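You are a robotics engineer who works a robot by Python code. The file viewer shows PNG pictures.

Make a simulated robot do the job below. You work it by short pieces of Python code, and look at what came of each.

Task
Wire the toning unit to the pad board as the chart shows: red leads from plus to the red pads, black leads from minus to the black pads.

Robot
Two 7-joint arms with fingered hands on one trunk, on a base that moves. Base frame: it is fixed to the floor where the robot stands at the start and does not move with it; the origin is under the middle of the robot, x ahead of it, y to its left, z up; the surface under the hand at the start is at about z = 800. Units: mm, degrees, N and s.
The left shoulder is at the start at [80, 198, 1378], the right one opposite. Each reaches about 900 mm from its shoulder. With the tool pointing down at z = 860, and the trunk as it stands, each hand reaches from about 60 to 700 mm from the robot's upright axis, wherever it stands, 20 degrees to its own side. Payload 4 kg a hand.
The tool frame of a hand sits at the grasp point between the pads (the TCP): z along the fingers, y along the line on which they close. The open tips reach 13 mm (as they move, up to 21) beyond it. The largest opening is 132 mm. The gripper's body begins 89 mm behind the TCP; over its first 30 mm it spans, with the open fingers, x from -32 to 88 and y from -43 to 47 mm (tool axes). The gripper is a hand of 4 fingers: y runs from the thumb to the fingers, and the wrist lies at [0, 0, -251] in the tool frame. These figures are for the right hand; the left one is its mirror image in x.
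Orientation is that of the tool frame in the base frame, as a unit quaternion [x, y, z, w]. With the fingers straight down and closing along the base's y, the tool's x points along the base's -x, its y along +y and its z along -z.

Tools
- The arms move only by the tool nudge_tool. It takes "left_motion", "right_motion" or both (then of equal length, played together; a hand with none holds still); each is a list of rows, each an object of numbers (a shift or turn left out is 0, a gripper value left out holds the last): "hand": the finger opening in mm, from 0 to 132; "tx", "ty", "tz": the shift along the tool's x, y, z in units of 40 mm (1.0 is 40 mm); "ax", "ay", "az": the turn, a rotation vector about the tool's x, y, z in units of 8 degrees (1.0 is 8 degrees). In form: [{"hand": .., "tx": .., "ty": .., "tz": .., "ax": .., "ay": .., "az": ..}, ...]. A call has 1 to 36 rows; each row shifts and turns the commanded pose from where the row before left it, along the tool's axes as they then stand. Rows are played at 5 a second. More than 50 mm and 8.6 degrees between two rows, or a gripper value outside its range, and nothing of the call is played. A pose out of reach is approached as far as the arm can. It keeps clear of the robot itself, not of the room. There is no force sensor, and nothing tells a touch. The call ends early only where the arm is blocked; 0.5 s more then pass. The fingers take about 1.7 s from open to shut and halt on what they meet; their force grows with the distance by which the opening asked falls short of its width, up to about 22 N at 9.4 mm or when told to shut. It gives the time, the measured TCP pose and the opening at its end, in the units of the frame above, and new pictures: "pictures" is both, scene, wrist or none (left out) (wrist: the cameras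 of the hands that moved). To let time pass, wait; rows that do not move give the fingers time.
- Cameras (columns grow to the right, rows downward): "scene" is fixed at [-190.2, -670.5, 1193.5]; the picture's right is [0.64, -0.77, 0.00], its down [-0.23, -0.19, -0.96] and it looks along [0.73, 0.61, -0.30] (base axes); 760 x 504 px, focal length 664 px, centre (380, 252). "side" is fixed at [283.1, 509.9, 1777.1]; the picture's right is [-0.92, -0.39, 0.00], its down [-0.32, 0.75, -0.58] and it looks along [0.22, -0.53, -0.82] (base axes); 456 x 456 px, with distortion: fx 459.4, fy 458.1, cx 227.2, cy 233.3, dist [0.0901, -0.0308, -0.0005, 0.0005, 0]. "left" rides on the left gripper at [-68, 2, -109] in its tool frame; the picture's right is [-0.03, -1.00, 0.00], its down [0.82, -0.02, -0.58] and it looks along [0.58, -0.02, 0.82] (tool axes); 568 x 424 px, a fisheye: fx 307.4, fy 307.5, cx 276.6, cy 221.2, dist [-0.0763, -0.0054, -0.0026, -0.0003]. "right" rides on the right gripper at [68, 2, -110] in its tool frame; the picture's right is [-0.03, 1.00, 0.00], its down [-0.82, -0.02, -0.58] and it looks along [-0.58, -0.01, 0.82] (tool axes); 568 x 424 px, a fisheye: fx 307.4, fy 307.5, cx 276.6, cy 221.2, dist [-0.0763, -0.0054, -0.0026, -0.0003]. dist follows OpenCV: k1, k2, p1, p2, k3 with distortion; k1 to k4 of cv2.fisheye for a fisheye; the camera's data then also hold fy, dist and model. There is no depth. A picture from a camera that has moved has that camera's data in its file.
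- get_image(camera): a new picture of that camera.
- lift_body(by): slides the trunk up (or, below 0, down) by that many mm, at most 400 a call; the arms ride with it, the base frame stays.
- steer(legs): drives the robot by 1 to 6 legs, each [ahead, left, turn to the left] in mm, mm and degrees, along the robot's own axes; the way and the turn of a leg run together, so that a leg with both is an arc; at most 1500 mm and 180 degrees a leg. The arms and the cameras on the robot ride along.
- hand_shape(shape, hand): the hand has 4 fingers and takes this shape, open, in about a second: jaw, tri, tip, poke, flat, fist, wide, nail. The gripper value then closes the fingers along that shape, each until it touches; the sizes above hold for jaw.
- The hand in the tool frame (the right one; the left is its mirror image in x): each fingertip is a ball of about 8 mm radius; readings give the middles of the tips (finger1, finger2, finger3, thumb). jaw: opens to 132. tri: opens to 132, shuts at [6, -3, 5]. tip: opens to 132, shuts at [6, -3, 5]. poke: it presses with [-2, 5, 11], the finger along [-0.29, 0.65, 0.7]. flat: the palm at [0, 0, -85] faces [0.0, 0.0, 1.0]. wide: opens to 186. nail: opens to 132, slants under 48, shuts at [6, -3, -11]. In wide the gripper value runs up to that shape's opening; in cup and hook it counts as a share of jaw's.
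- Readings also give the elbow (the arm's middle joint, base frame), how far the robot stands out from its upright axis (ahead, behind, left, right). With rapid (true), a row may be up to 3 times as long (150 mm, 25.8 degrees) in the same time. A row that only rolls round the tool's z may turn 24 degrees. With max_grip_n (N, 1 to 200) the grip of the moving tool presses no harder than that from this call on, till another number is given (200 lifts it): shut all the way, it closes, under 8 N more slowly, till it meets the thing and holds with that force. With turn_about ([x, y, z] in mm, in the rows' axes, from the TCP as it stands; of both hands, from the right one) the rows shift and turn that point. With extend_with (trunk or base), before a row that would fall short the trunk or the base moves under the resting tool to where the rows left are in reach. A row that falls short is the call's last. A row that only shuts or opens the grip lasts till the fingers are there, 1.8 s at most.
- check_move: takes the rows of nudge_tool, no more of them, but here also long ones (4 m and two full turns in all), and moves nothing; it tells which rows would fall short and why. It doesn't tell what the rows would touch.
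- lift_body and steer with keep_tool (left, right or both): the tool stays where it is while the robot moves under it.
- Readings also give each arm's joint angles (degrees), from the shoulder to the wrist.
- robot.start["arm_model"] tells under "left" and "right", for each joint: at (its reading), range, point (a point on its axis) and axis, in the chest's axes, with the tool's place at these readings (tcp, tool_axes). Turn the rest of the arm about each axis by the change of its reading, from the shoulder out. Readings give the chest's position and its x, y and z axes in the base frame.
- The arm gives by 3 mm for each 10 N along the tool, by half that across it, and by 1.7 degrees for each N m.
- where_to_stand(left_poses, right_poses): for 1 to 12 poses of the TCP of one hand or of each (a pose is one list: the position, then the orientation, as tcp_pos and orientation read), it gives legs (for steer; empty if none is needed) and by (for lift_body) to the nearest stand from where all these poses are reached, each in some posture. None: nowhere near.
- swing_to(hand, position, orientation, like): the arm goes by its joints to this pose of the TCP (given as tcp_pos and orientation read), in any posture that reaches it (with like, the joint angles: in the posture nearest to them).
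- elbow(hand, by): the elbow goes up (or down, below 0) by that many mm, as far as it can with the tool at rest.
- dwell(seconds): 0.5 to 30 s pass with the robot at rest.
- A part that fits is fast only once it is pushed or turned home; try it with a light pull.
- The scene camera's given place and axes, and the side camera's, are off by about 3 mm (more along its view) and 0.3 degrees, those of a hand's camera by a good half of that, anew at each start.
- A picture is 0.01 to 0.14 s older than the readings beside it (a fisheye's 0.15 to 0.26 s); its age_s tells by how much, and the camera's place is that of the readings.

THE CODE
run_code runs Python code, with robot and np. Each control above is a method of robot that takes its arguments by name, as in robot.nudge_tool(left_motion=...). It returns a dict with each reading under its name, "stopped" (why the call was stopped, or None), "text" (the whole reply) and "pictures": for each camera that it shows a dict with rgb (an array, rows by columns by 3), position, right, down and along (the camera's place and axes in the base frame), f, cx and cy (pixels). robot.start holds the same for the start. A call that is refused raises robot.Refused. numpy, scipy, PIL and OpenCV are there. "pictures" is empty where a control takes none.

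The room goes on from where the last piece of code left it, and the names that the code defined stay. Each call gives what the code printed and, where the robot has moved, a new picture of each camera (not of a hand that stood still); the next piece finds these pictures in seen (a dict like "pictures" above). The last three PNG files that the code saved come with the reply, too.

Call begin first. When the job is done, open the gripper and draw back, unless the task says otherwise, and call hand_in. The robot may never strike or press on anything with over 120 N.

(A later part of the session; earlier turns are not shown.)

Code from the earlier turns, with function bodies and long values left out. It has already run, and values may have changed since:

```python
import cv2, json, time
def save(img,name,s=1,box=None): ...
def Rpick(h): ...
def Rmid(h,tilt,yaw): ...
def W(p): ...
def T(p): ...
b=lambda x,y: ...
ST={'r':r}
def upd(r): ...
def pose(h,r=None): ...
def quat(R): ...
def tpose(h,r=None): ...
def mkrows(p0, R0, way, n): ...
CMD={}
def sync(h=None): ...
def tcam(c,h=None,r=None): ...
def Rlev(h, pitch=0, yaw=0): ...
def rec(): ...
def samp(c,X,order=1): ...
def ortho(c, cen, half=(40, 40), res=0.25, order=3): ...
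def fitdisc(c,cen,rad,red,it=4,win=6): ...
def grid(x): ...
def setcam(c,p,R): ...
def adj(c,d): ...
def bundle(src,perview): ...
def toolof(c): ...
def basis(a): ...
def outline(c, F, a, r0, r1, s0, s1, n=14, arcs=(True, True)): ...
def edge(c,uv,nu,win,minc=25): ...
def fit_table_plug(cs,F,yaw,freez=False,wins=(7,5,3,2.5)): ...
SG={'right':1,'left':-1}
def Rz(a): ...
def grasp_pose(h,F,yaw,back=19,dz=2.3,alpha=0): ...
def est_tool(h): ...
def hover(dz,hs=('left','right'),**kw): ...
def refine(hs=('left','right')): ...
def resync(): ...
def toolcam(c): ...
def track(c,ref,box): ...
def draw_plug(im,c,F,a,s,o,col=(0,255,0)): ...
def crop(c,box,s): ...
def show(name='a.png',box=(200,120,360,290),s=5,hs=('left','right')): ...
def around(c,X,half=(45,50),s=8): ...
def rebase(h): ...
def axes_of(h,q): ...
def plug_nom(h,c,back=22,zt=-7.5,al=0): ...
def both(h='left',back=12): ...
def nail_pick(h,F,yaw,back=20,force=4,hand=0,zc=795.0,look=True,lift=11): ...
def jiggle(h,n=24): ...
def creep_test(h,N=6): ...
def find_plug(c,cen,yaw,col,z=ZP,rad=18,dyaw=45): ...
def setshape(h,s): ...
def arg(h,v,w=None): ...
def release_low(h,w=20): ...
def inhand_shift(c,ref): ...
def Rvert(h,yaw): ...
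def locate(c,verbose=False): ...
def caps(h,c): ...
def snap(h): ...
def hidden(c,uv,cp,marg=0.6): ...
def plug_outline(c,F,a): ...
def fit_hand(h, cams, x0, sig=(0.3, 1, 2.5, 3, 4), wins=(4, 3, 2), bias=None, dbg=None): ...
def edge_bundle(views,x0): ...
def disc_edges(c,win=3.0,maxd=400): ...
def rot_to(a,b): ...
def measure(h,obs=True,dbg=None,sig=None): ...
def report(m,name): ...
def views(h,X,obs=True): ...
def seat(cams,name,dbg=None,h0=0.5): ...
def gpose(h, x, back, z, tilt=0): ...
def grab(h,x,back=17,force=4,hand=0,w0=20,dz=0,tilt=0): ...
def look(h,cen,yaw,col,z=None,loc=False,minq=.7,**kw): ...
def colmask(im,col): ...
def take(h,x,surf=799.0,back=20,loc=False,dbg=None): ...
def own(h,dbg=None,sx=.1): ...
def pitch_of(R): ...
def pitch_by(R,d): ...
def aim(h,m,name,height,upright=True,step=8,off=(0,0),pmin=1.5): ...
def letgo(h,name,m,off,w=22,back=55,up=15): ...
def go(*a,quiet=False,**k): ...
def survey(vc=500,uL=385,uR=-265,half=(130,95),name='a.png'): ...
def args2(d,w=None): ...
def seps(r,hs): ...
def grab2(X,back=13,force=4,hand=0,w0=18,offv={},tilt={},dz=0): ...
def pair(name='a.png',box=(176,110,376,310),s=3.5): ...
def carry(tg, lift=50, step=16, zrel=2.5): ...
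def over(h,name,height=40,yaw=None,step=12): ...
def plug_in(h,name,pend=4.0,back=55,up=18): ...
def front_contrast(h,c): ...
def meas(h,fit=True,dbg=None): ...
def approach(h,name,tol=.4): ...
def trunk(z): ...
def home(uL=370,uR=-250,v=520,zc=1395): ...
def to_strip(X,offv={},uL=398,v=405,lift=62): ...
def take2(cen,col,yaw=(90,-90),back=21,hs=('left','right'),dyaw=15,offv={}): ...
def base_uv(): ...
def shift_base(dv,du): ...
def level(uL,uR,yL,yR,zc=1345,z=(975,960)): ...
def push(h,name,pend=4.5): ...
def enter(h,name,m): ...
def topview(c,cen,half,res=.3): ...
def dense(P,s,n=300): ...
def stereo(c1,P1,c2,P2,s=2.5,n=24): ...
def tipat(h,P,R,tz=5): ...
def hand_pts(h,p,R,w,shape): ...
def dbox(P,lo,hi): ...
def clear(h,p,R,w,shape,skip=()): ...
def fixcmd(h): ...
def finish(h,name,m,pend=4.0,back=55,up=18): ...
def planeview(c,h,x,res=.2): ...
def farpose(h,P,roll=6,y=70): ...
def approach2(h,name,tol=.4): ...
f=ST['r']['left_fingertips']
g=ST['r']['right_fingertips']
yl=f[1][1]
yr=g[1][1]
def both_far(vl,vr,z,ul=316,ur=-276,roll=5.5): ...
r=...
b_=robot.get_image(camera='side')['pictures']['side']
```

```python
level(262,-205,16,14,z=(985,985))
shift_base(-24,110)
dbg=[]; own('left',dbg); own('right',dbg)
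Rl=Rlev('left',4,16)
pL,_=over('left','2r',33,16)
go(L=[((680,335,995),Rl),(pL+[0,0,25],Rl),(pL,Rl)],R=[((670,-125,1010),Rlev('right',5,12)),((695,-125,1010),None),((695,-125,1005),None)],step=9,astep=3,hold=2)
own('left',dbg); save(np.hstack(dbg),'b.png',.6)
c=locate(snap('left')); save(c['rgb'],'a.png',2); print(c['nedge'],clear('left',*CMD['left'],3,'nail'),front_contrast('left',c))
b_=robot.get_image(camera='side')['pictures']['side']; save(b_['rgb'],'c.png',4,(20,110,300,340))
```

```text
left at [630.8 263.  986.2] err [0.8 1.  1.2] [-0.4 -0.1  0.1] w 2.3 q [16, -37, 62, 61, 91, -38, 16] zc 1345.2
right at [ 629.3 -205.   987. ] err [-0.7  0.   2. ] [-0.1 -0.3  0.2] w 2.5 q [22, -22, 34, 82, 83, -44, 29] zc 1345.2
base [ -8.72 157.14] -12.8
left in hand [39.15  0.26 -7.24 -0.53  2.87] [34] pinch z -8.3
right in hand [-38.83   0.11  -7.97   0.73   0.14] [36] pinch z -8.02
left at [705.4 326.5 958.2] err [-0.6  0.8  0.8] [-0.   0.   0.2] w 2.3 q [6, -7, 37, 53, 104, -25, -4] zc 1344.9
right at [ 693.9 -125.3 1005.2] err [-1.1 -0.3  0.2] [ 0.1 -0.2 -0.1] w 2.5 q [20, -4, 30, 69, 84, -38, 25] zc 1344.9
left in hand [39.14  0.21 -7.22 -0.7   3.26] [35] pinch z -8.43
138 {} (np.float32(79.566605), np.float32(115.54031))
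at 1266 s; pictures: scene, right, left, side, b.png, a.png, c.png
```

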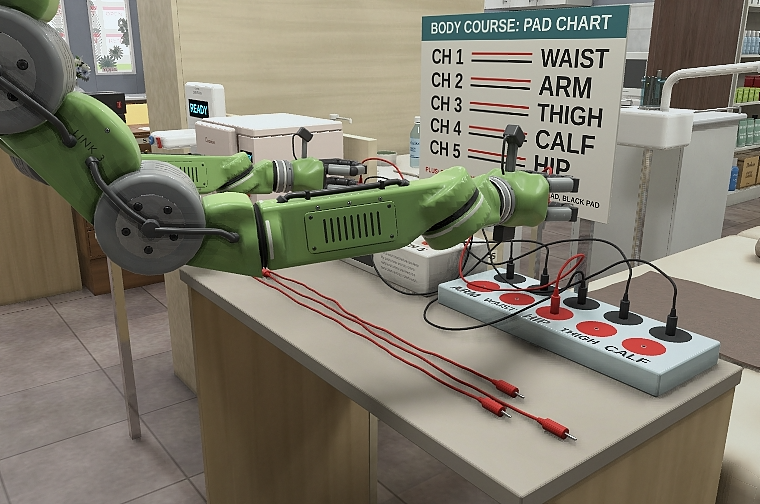

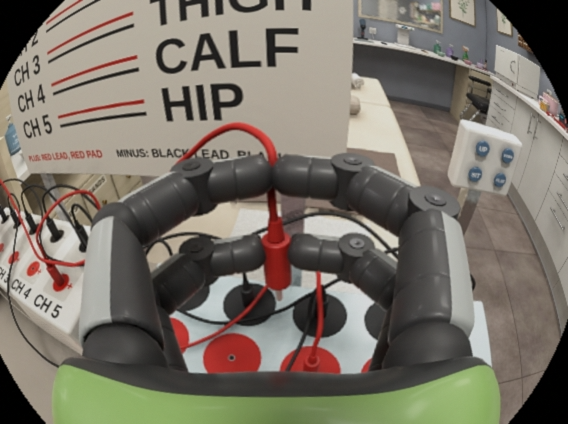

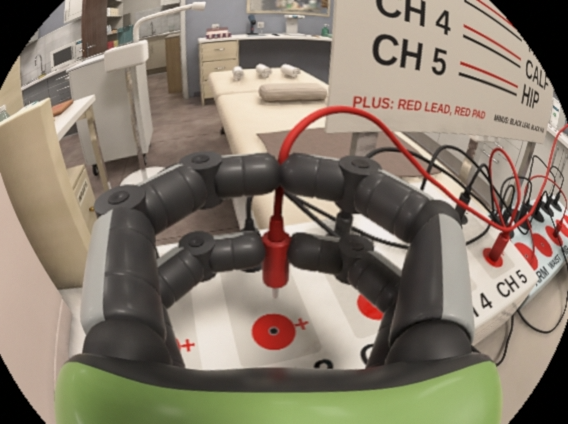

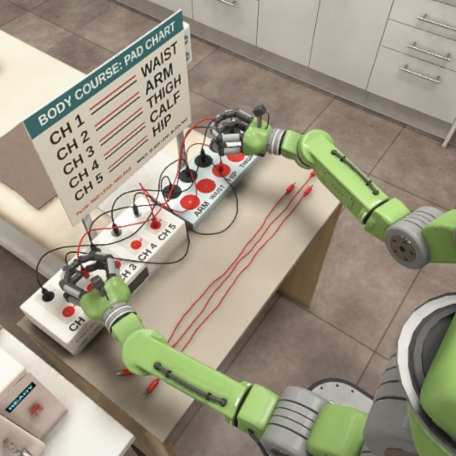

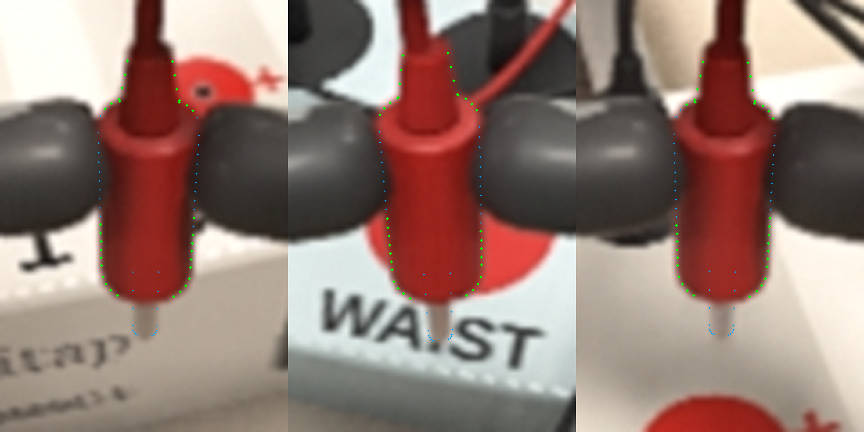

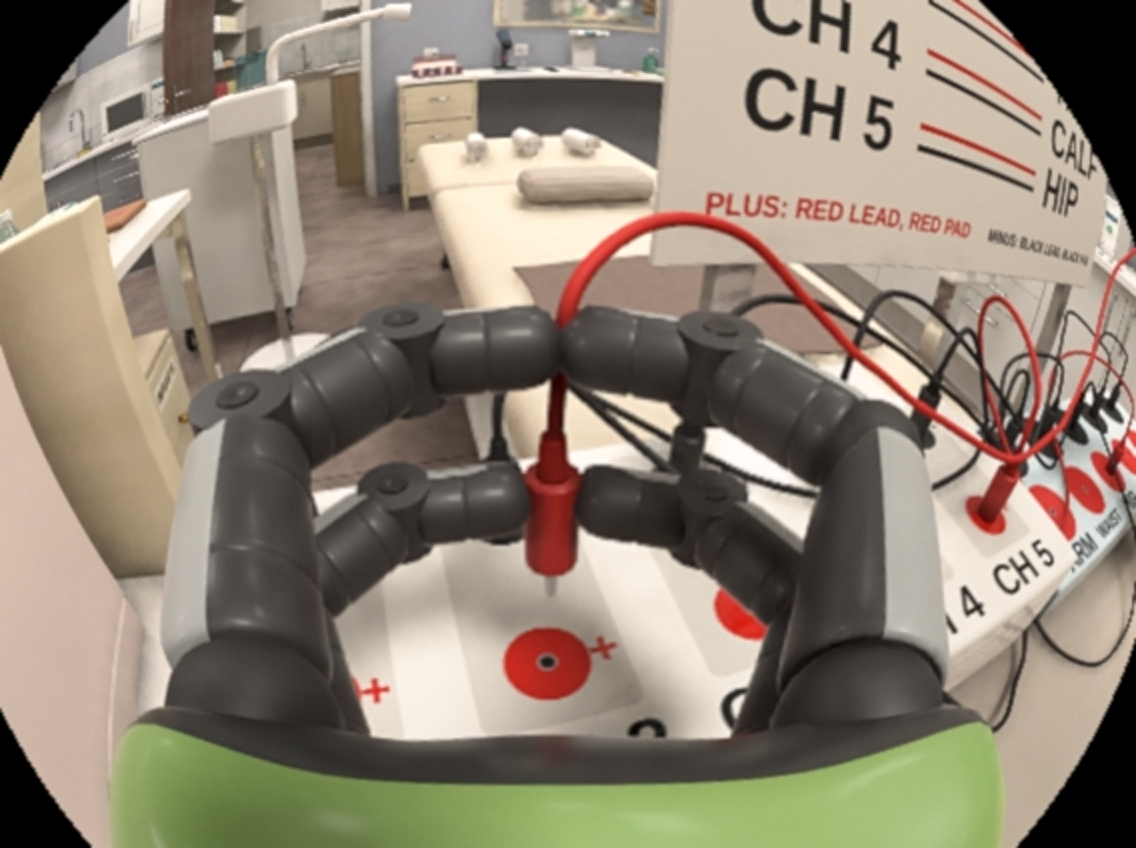

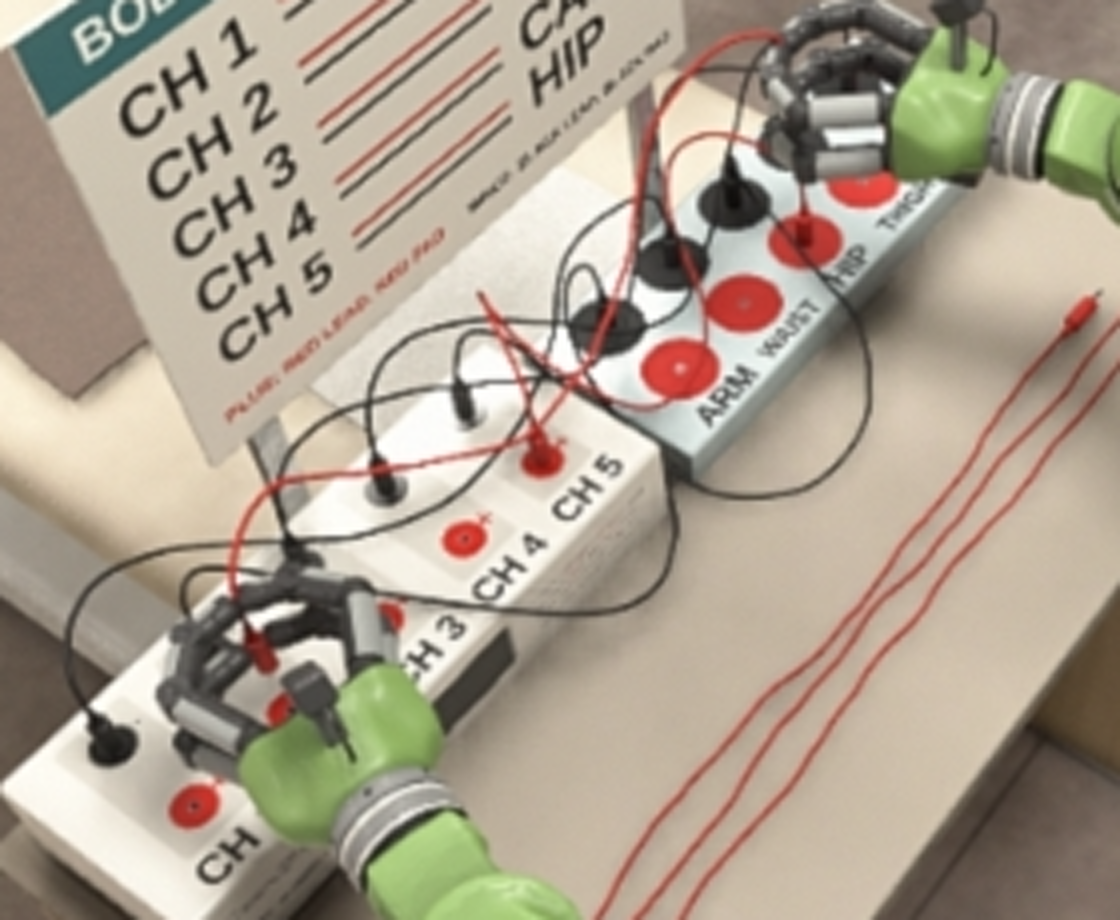

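```python
m=approach('left','2r'); save(finish('left','2r',m),'a.png')
```

```text
tip-sock [ 3.41 -1.35 32.37] tilt [-0.96 -0.36] x [39.13  0.22 -7.22 -0.7   3.25] [35] 138
tip-sock [ 0.17  0.03 12.71] tilt [-0.22  0.01] x [39.13  0.26 -7.1  -0.58  2.97] [36] 174
tip-sock [ 0.22 -0.6   2.08] tilt [-0.31  0.02] x [39.13  0.26 -7.1  -0.58  2.97] None 198
enter: rigid tip-sock [ 0.2   0.47 -2.94] refit [-0.51  0.06 -2.93] [-0.   -0.37 -0.25 -0.99 -1.46]
push (depth,lag): [(5.5, 0.7), (7.0, 1.9), (7.4, 4.0), (8.5, 5.4), (9.5, 6.8), (10.3, 8.5), (14.1, 7.2), (14.2, 8.6)]
light pull: rose 0.94
seat 2r [ 0.18  0.92 -1.13 -0.06 -0.08] [56]
at 1288 s; pictures: scene, left, side, a.png
```

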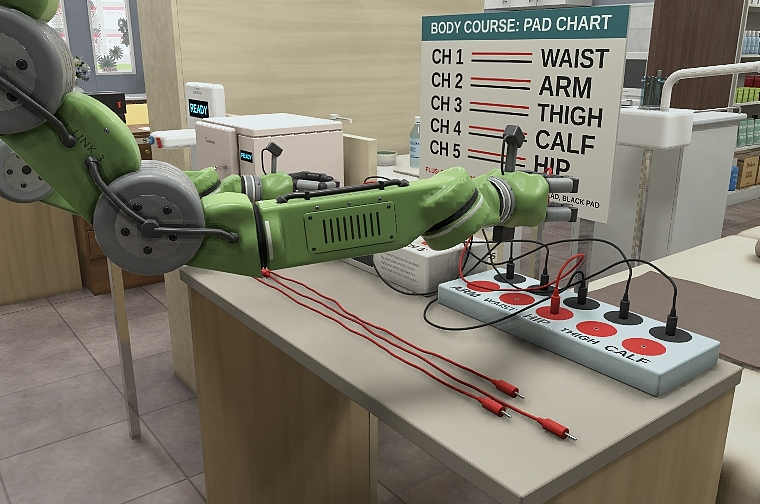

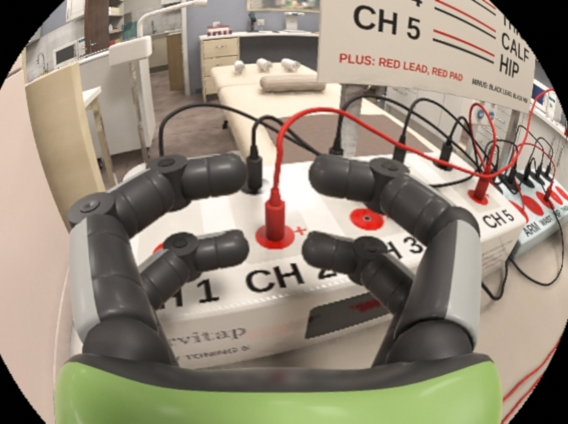

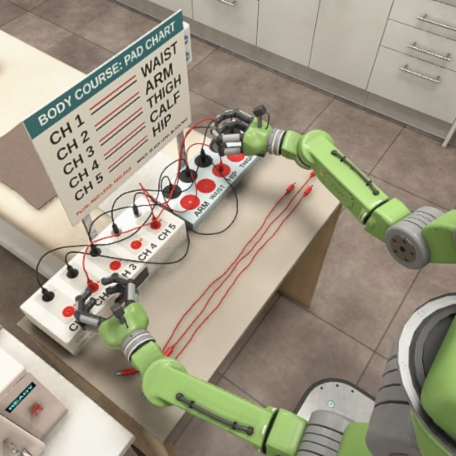

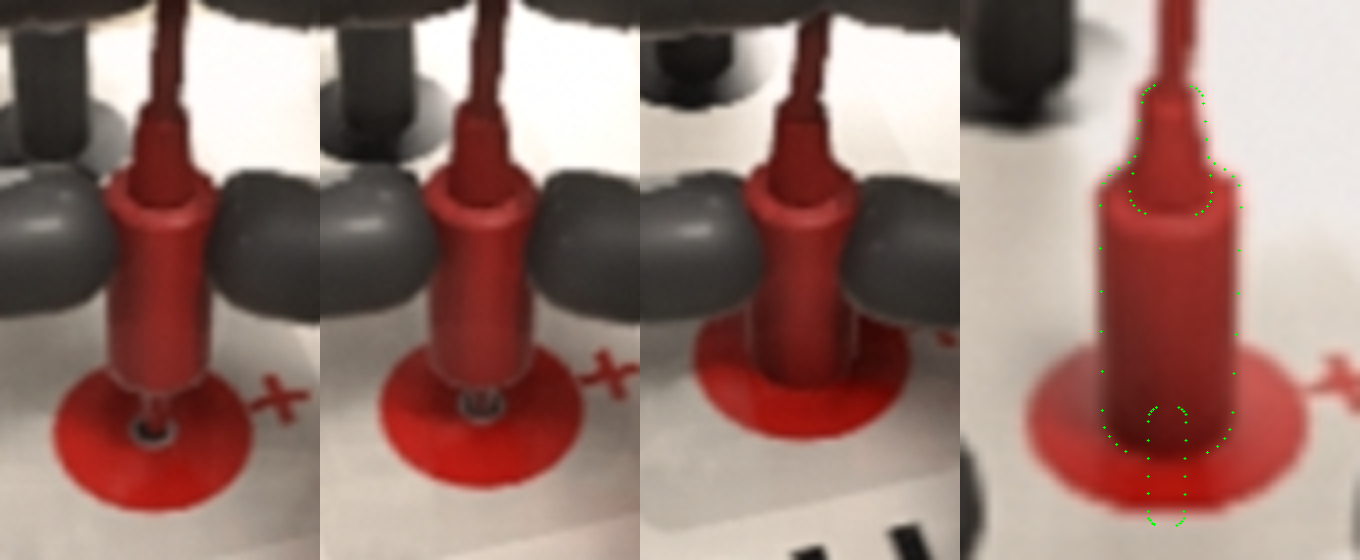

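```python
go(L=((610,340,980),Rlev('left',22,24)),step=12,astep=3,quiet=True)
dbg=[]; own('right',dbg)
Rr=Rlev('right',4,17); p1,_=over('right','ARMr',48,17)
go(R=[((680,-25,990),Rr),(p1,Rr)],step=9,astep=3,hold=1); own('right',dbg)
c=locate(snap('right')); save(c['rgb'],'a.png',2.5); print(c['nedge'],clear('right',*CMD['right'],3,'nail'),front_contrast('right',c)); save(np.hstack(dbg),'b.png',.6)
save(snap('left')['rgb'],'c.png',2)
```

```text
right in hand [-38.81  -0.07  -7.91   0.34  -0.04] [34] pinch z -7.9
right at [703.4  -6.4 931.2] err [-0.4  0.3 -0.5] [ 0.   0.2 -0.2] w 2.5 q [6, 7, 6, 70, 103, -26, -2] zc 1349.1
right in hand [-38.8    0.26  -7.66   1.33   0.51] [35] pinch z -7.84
325 {} (np.float32(52.471786), np.float32(79.79901))
at 1294 s; pictures: scene, right, left, side, a.png, b.png, c.png
```

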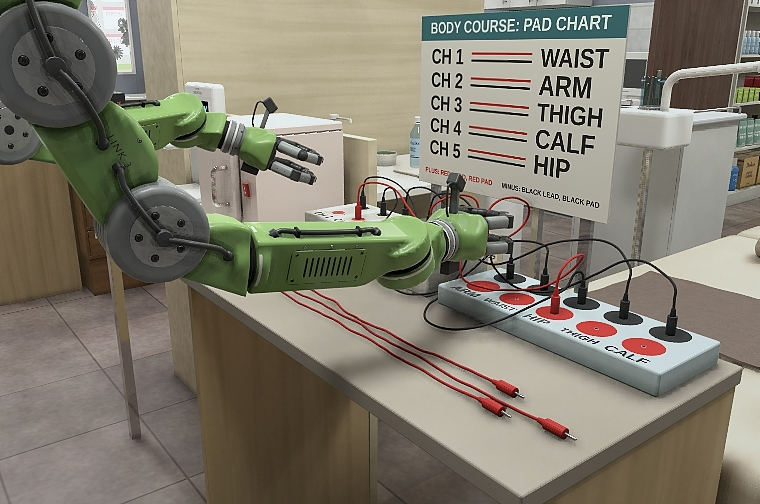

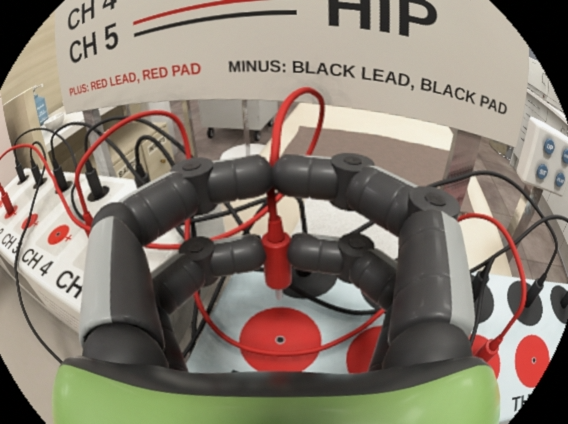

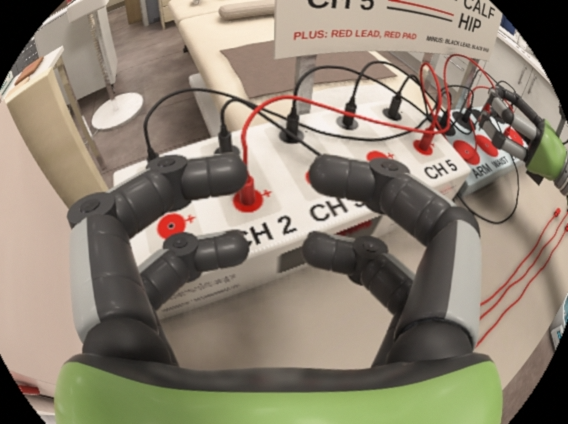

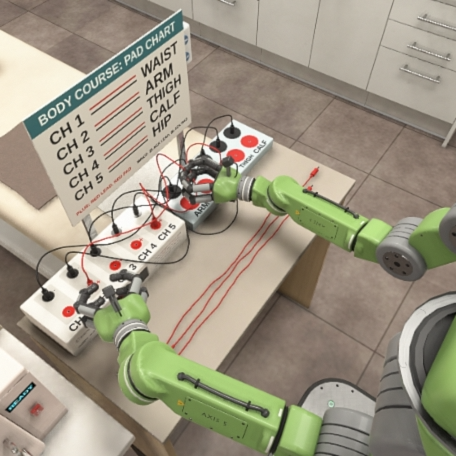

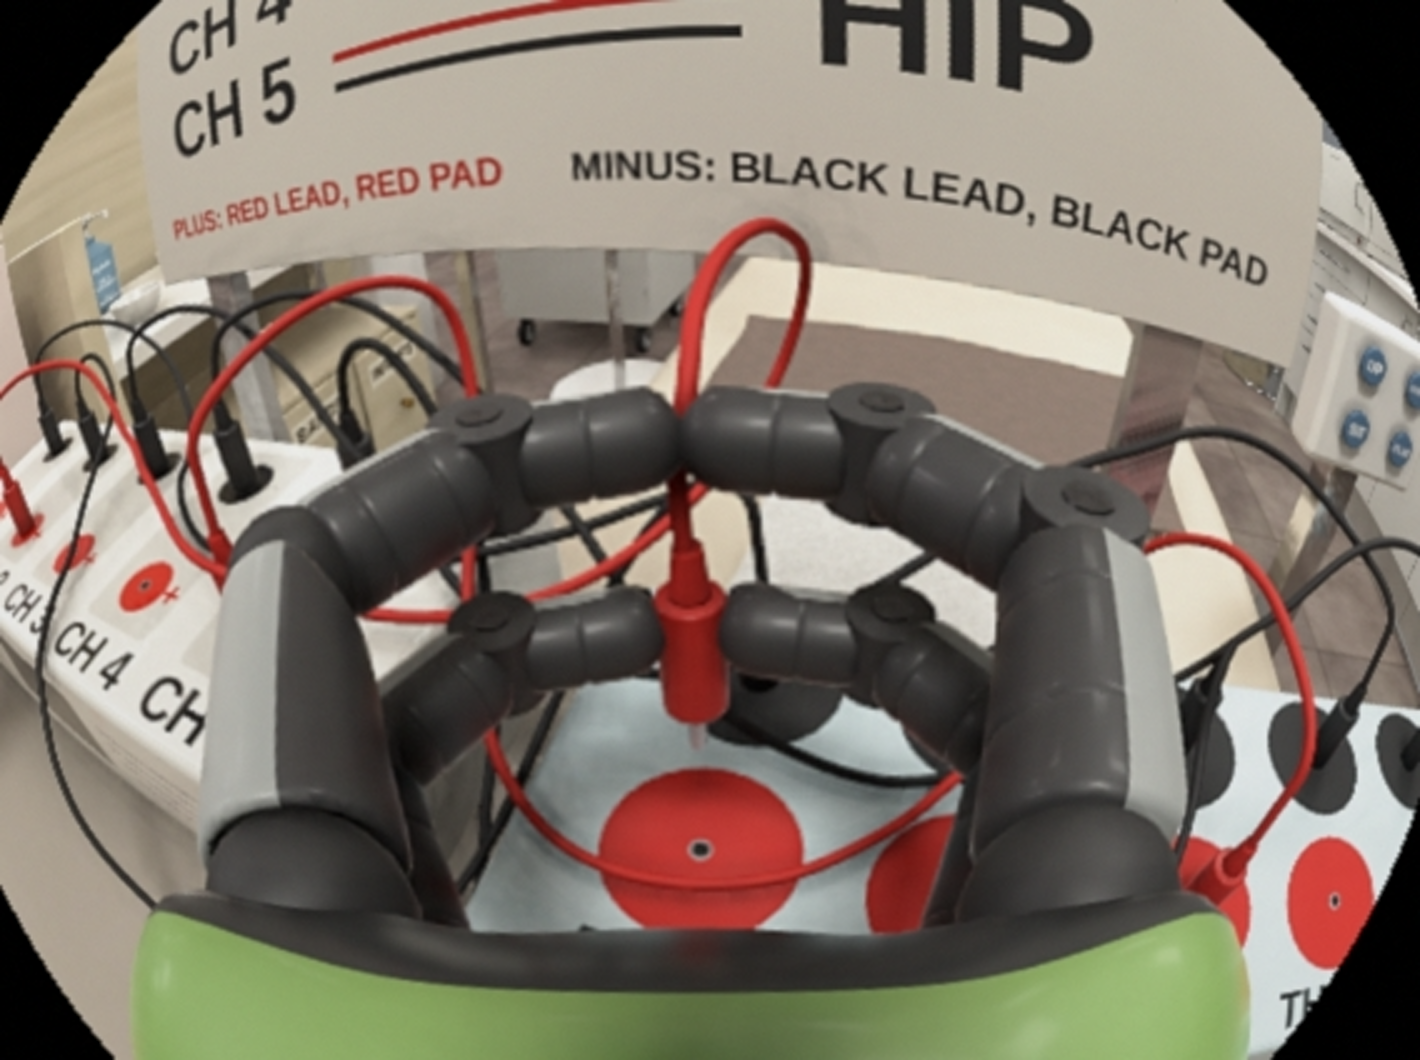

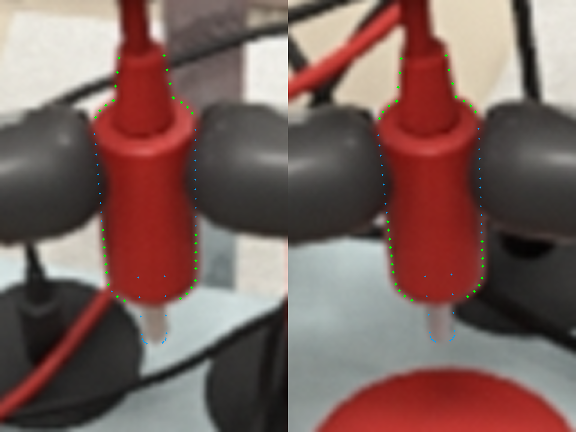

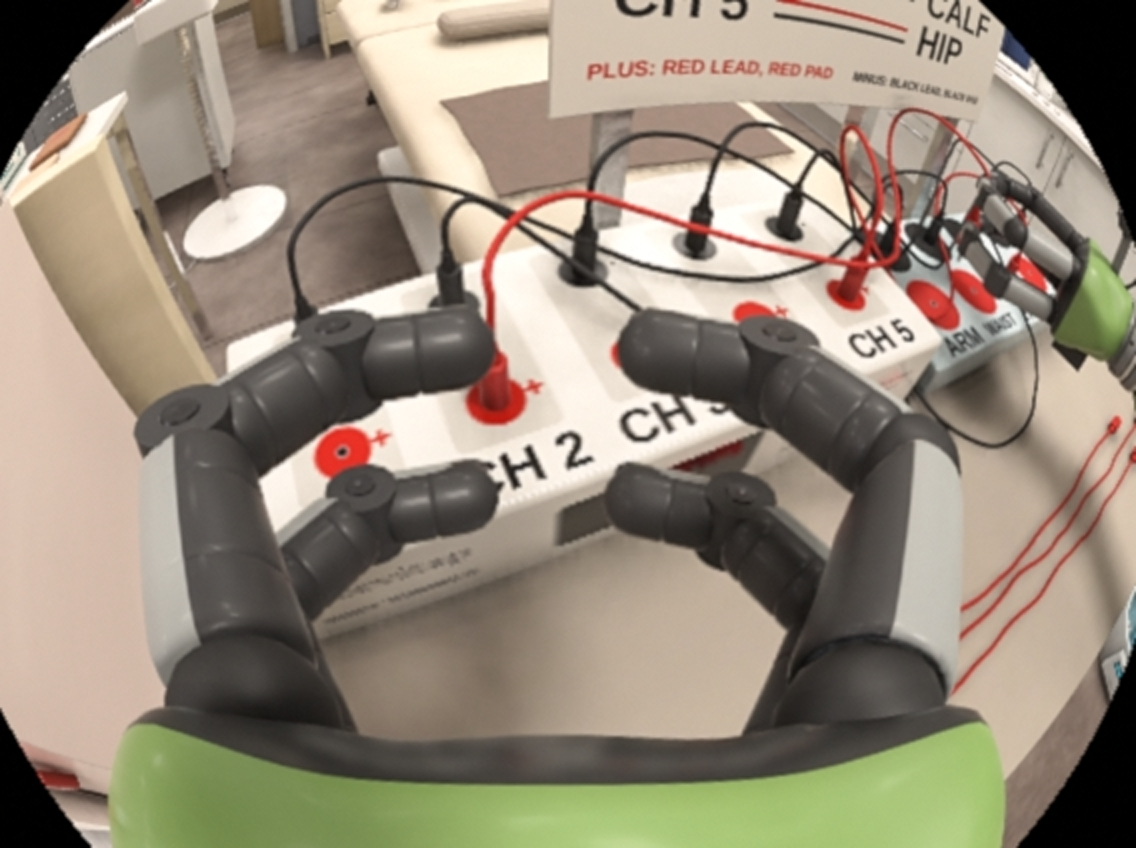

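```python
go(R=over('right','ARMr',36),step=6,hold=1,quiet=True); dbg=[]; own('right',dbg)
def showaim(h,m,dbg=[]):
    c=m['c']; im,o_=around(c,m['F']-m['a']*10,(40,60),6); draw_plug(im,c,m['F'],m['a'],6,o_); save(np.hstack(dbg+[im,cv2.resize(crop(c,(170,180,390,380),3),(792,720))]),'b.png')
m=approach2('right','ARMr'); showaim('right',m,dbg)
```

```text
right in hand [-38.79  -0.08  -7.17   0.72   1.7 ] [34] pinch z -7.79
tip-sock [-1.    1.05 35.5 ] tilt [-2.33 -1.34] x [-38.79  -0.08  -7.17   0.72   1.7 ] None 340
tip-sock [-0.18  0.33  3.16] tilt [0.22 0.04] x [-38.79  -0.08  -7.17   0.72   1.7 ] None 364
at 1298 s; pictures: scene, right, side, b.png
```

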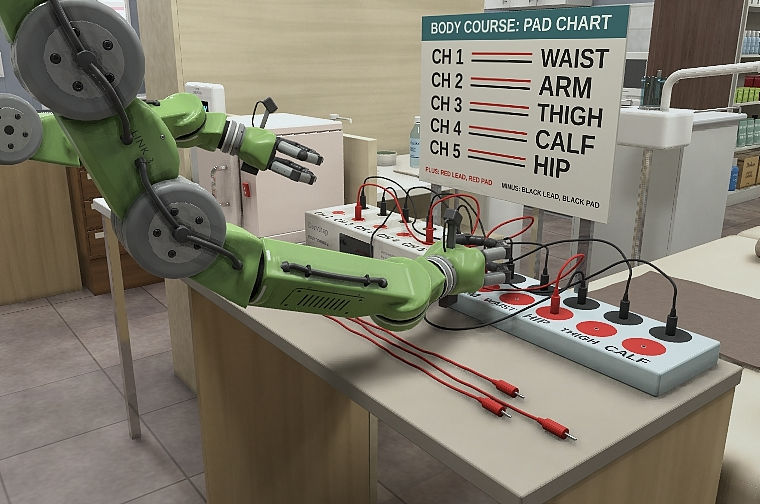

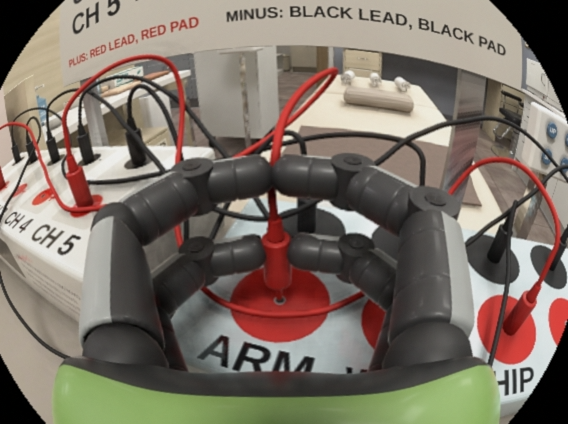

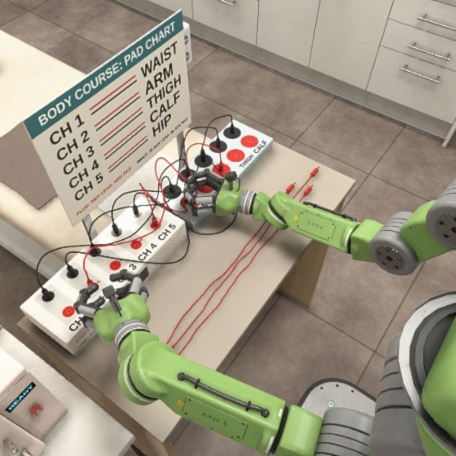

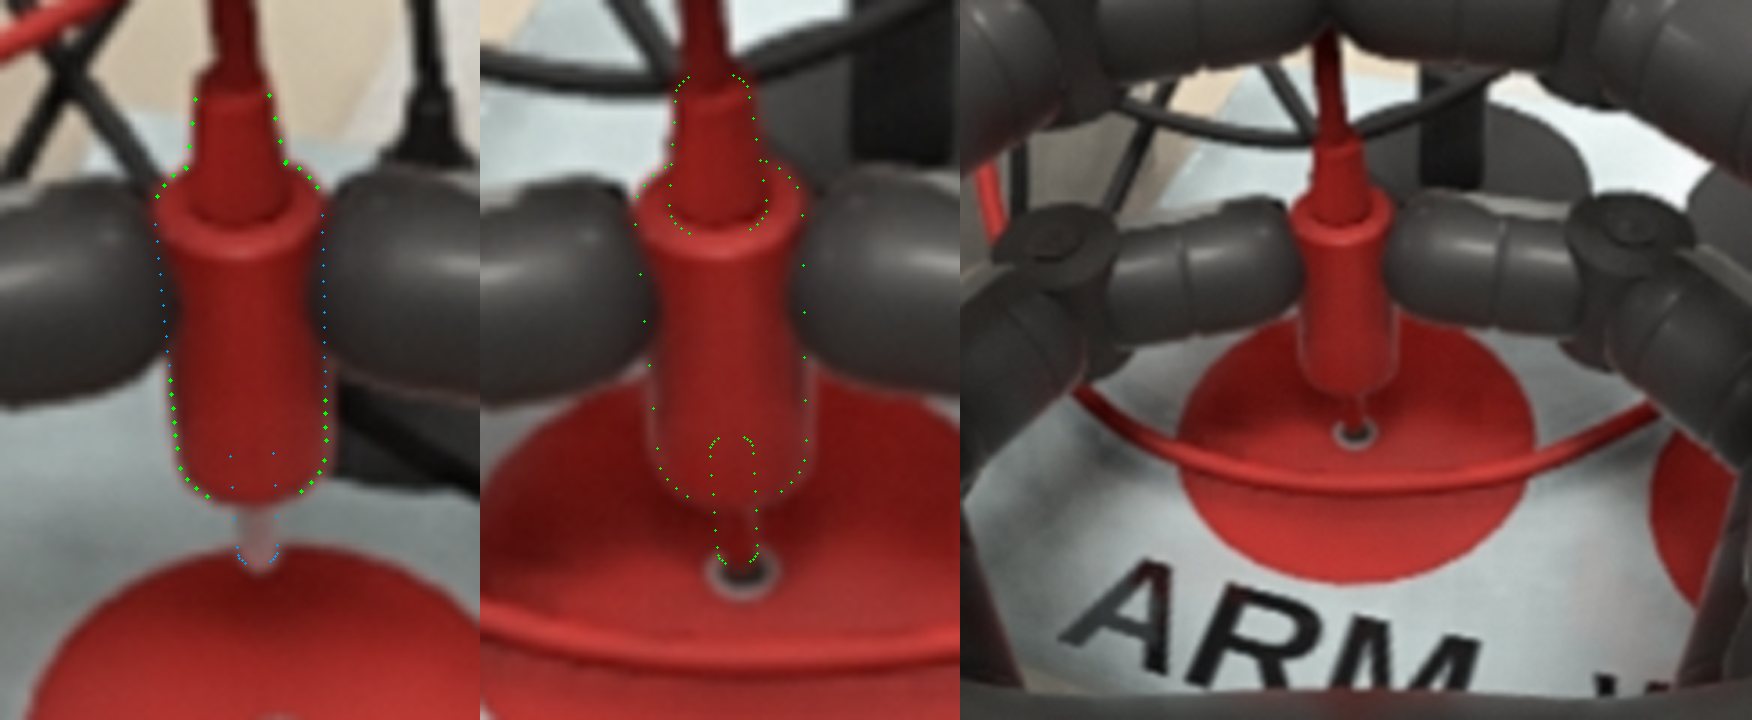

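```python
save(finish('right','ARMr',m),'a.png')
```

```text
enter: rigid tip-sock [-0.37  0.09 -3.22] refit [ 0.7  -0.49 -3.25] [0.   0.65 0.77 0.96 0.33]
push (depth,lag): [(5.8, 1.0), (7.7, 1.6), (8.4, 3.4), (9.3, 5.0), (10.3, 6.4), (14.1, 5.1), (14.3, 6.4)]
light pull: rose 0.72
seat ARMr [-0.2  -0.28  0.66 -0.05  0.01] [56]
at 1313 s; pictures: scene, right, side, a.png
```

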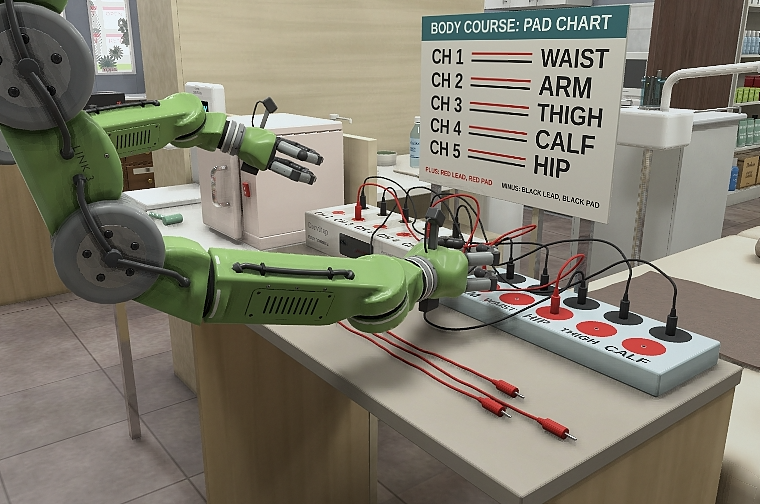

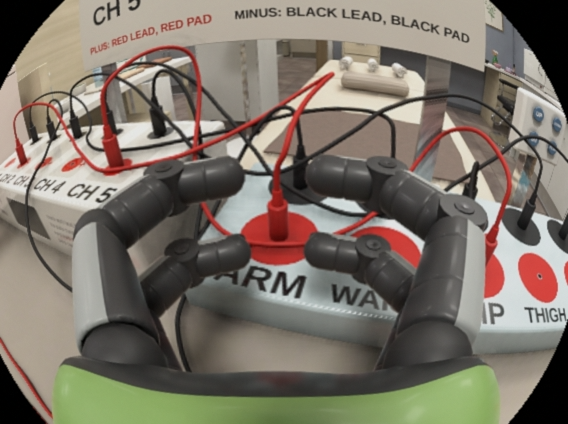

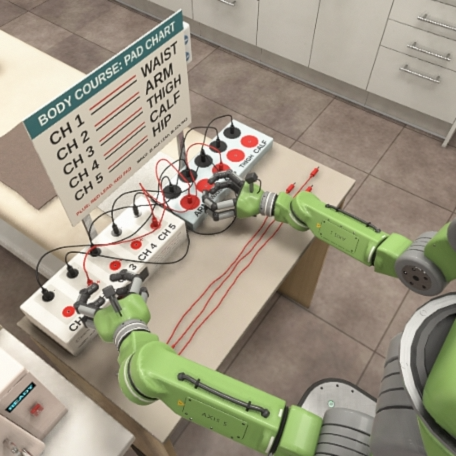

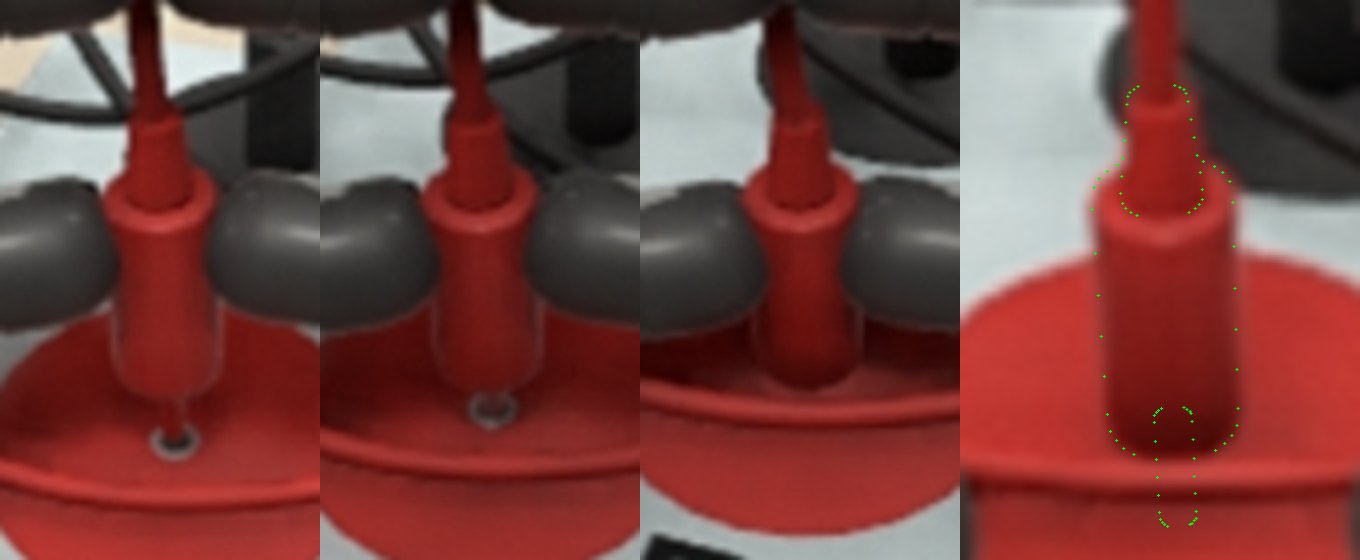

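```python
go(R=((615,-30,935),Rlev('right',15,22)),step=12,astep=4,quiet=True)
go(L=((600,255,985),Rlev('left',28,24)),R=((615,-100,955),Rlev('right',32,24)),wr=120,wl=120,step=12,astep=4,hold=6,quiet=True)
cA=locate(snap('left')); cRA=locate(snap('right'))
go(L=((665,240,1010),Rlev('left',42,24)),step=12,astep=4,hold=2,quiet=True)
cB=locate(snap('left')); print(cA['position'],cB['position'])
save(cA['rgb'],'a.png',2.5); save(cB['rgb'],'b.png',2.5); save(cRA['rgb'],'c.png',2.5)
```

```text
[ 541.59  283.88 1098.71] [ 632.29  256.66 1136.99]
at 1320 s; pictures: scene, right, left, side, a.png, b.png, c.png
```

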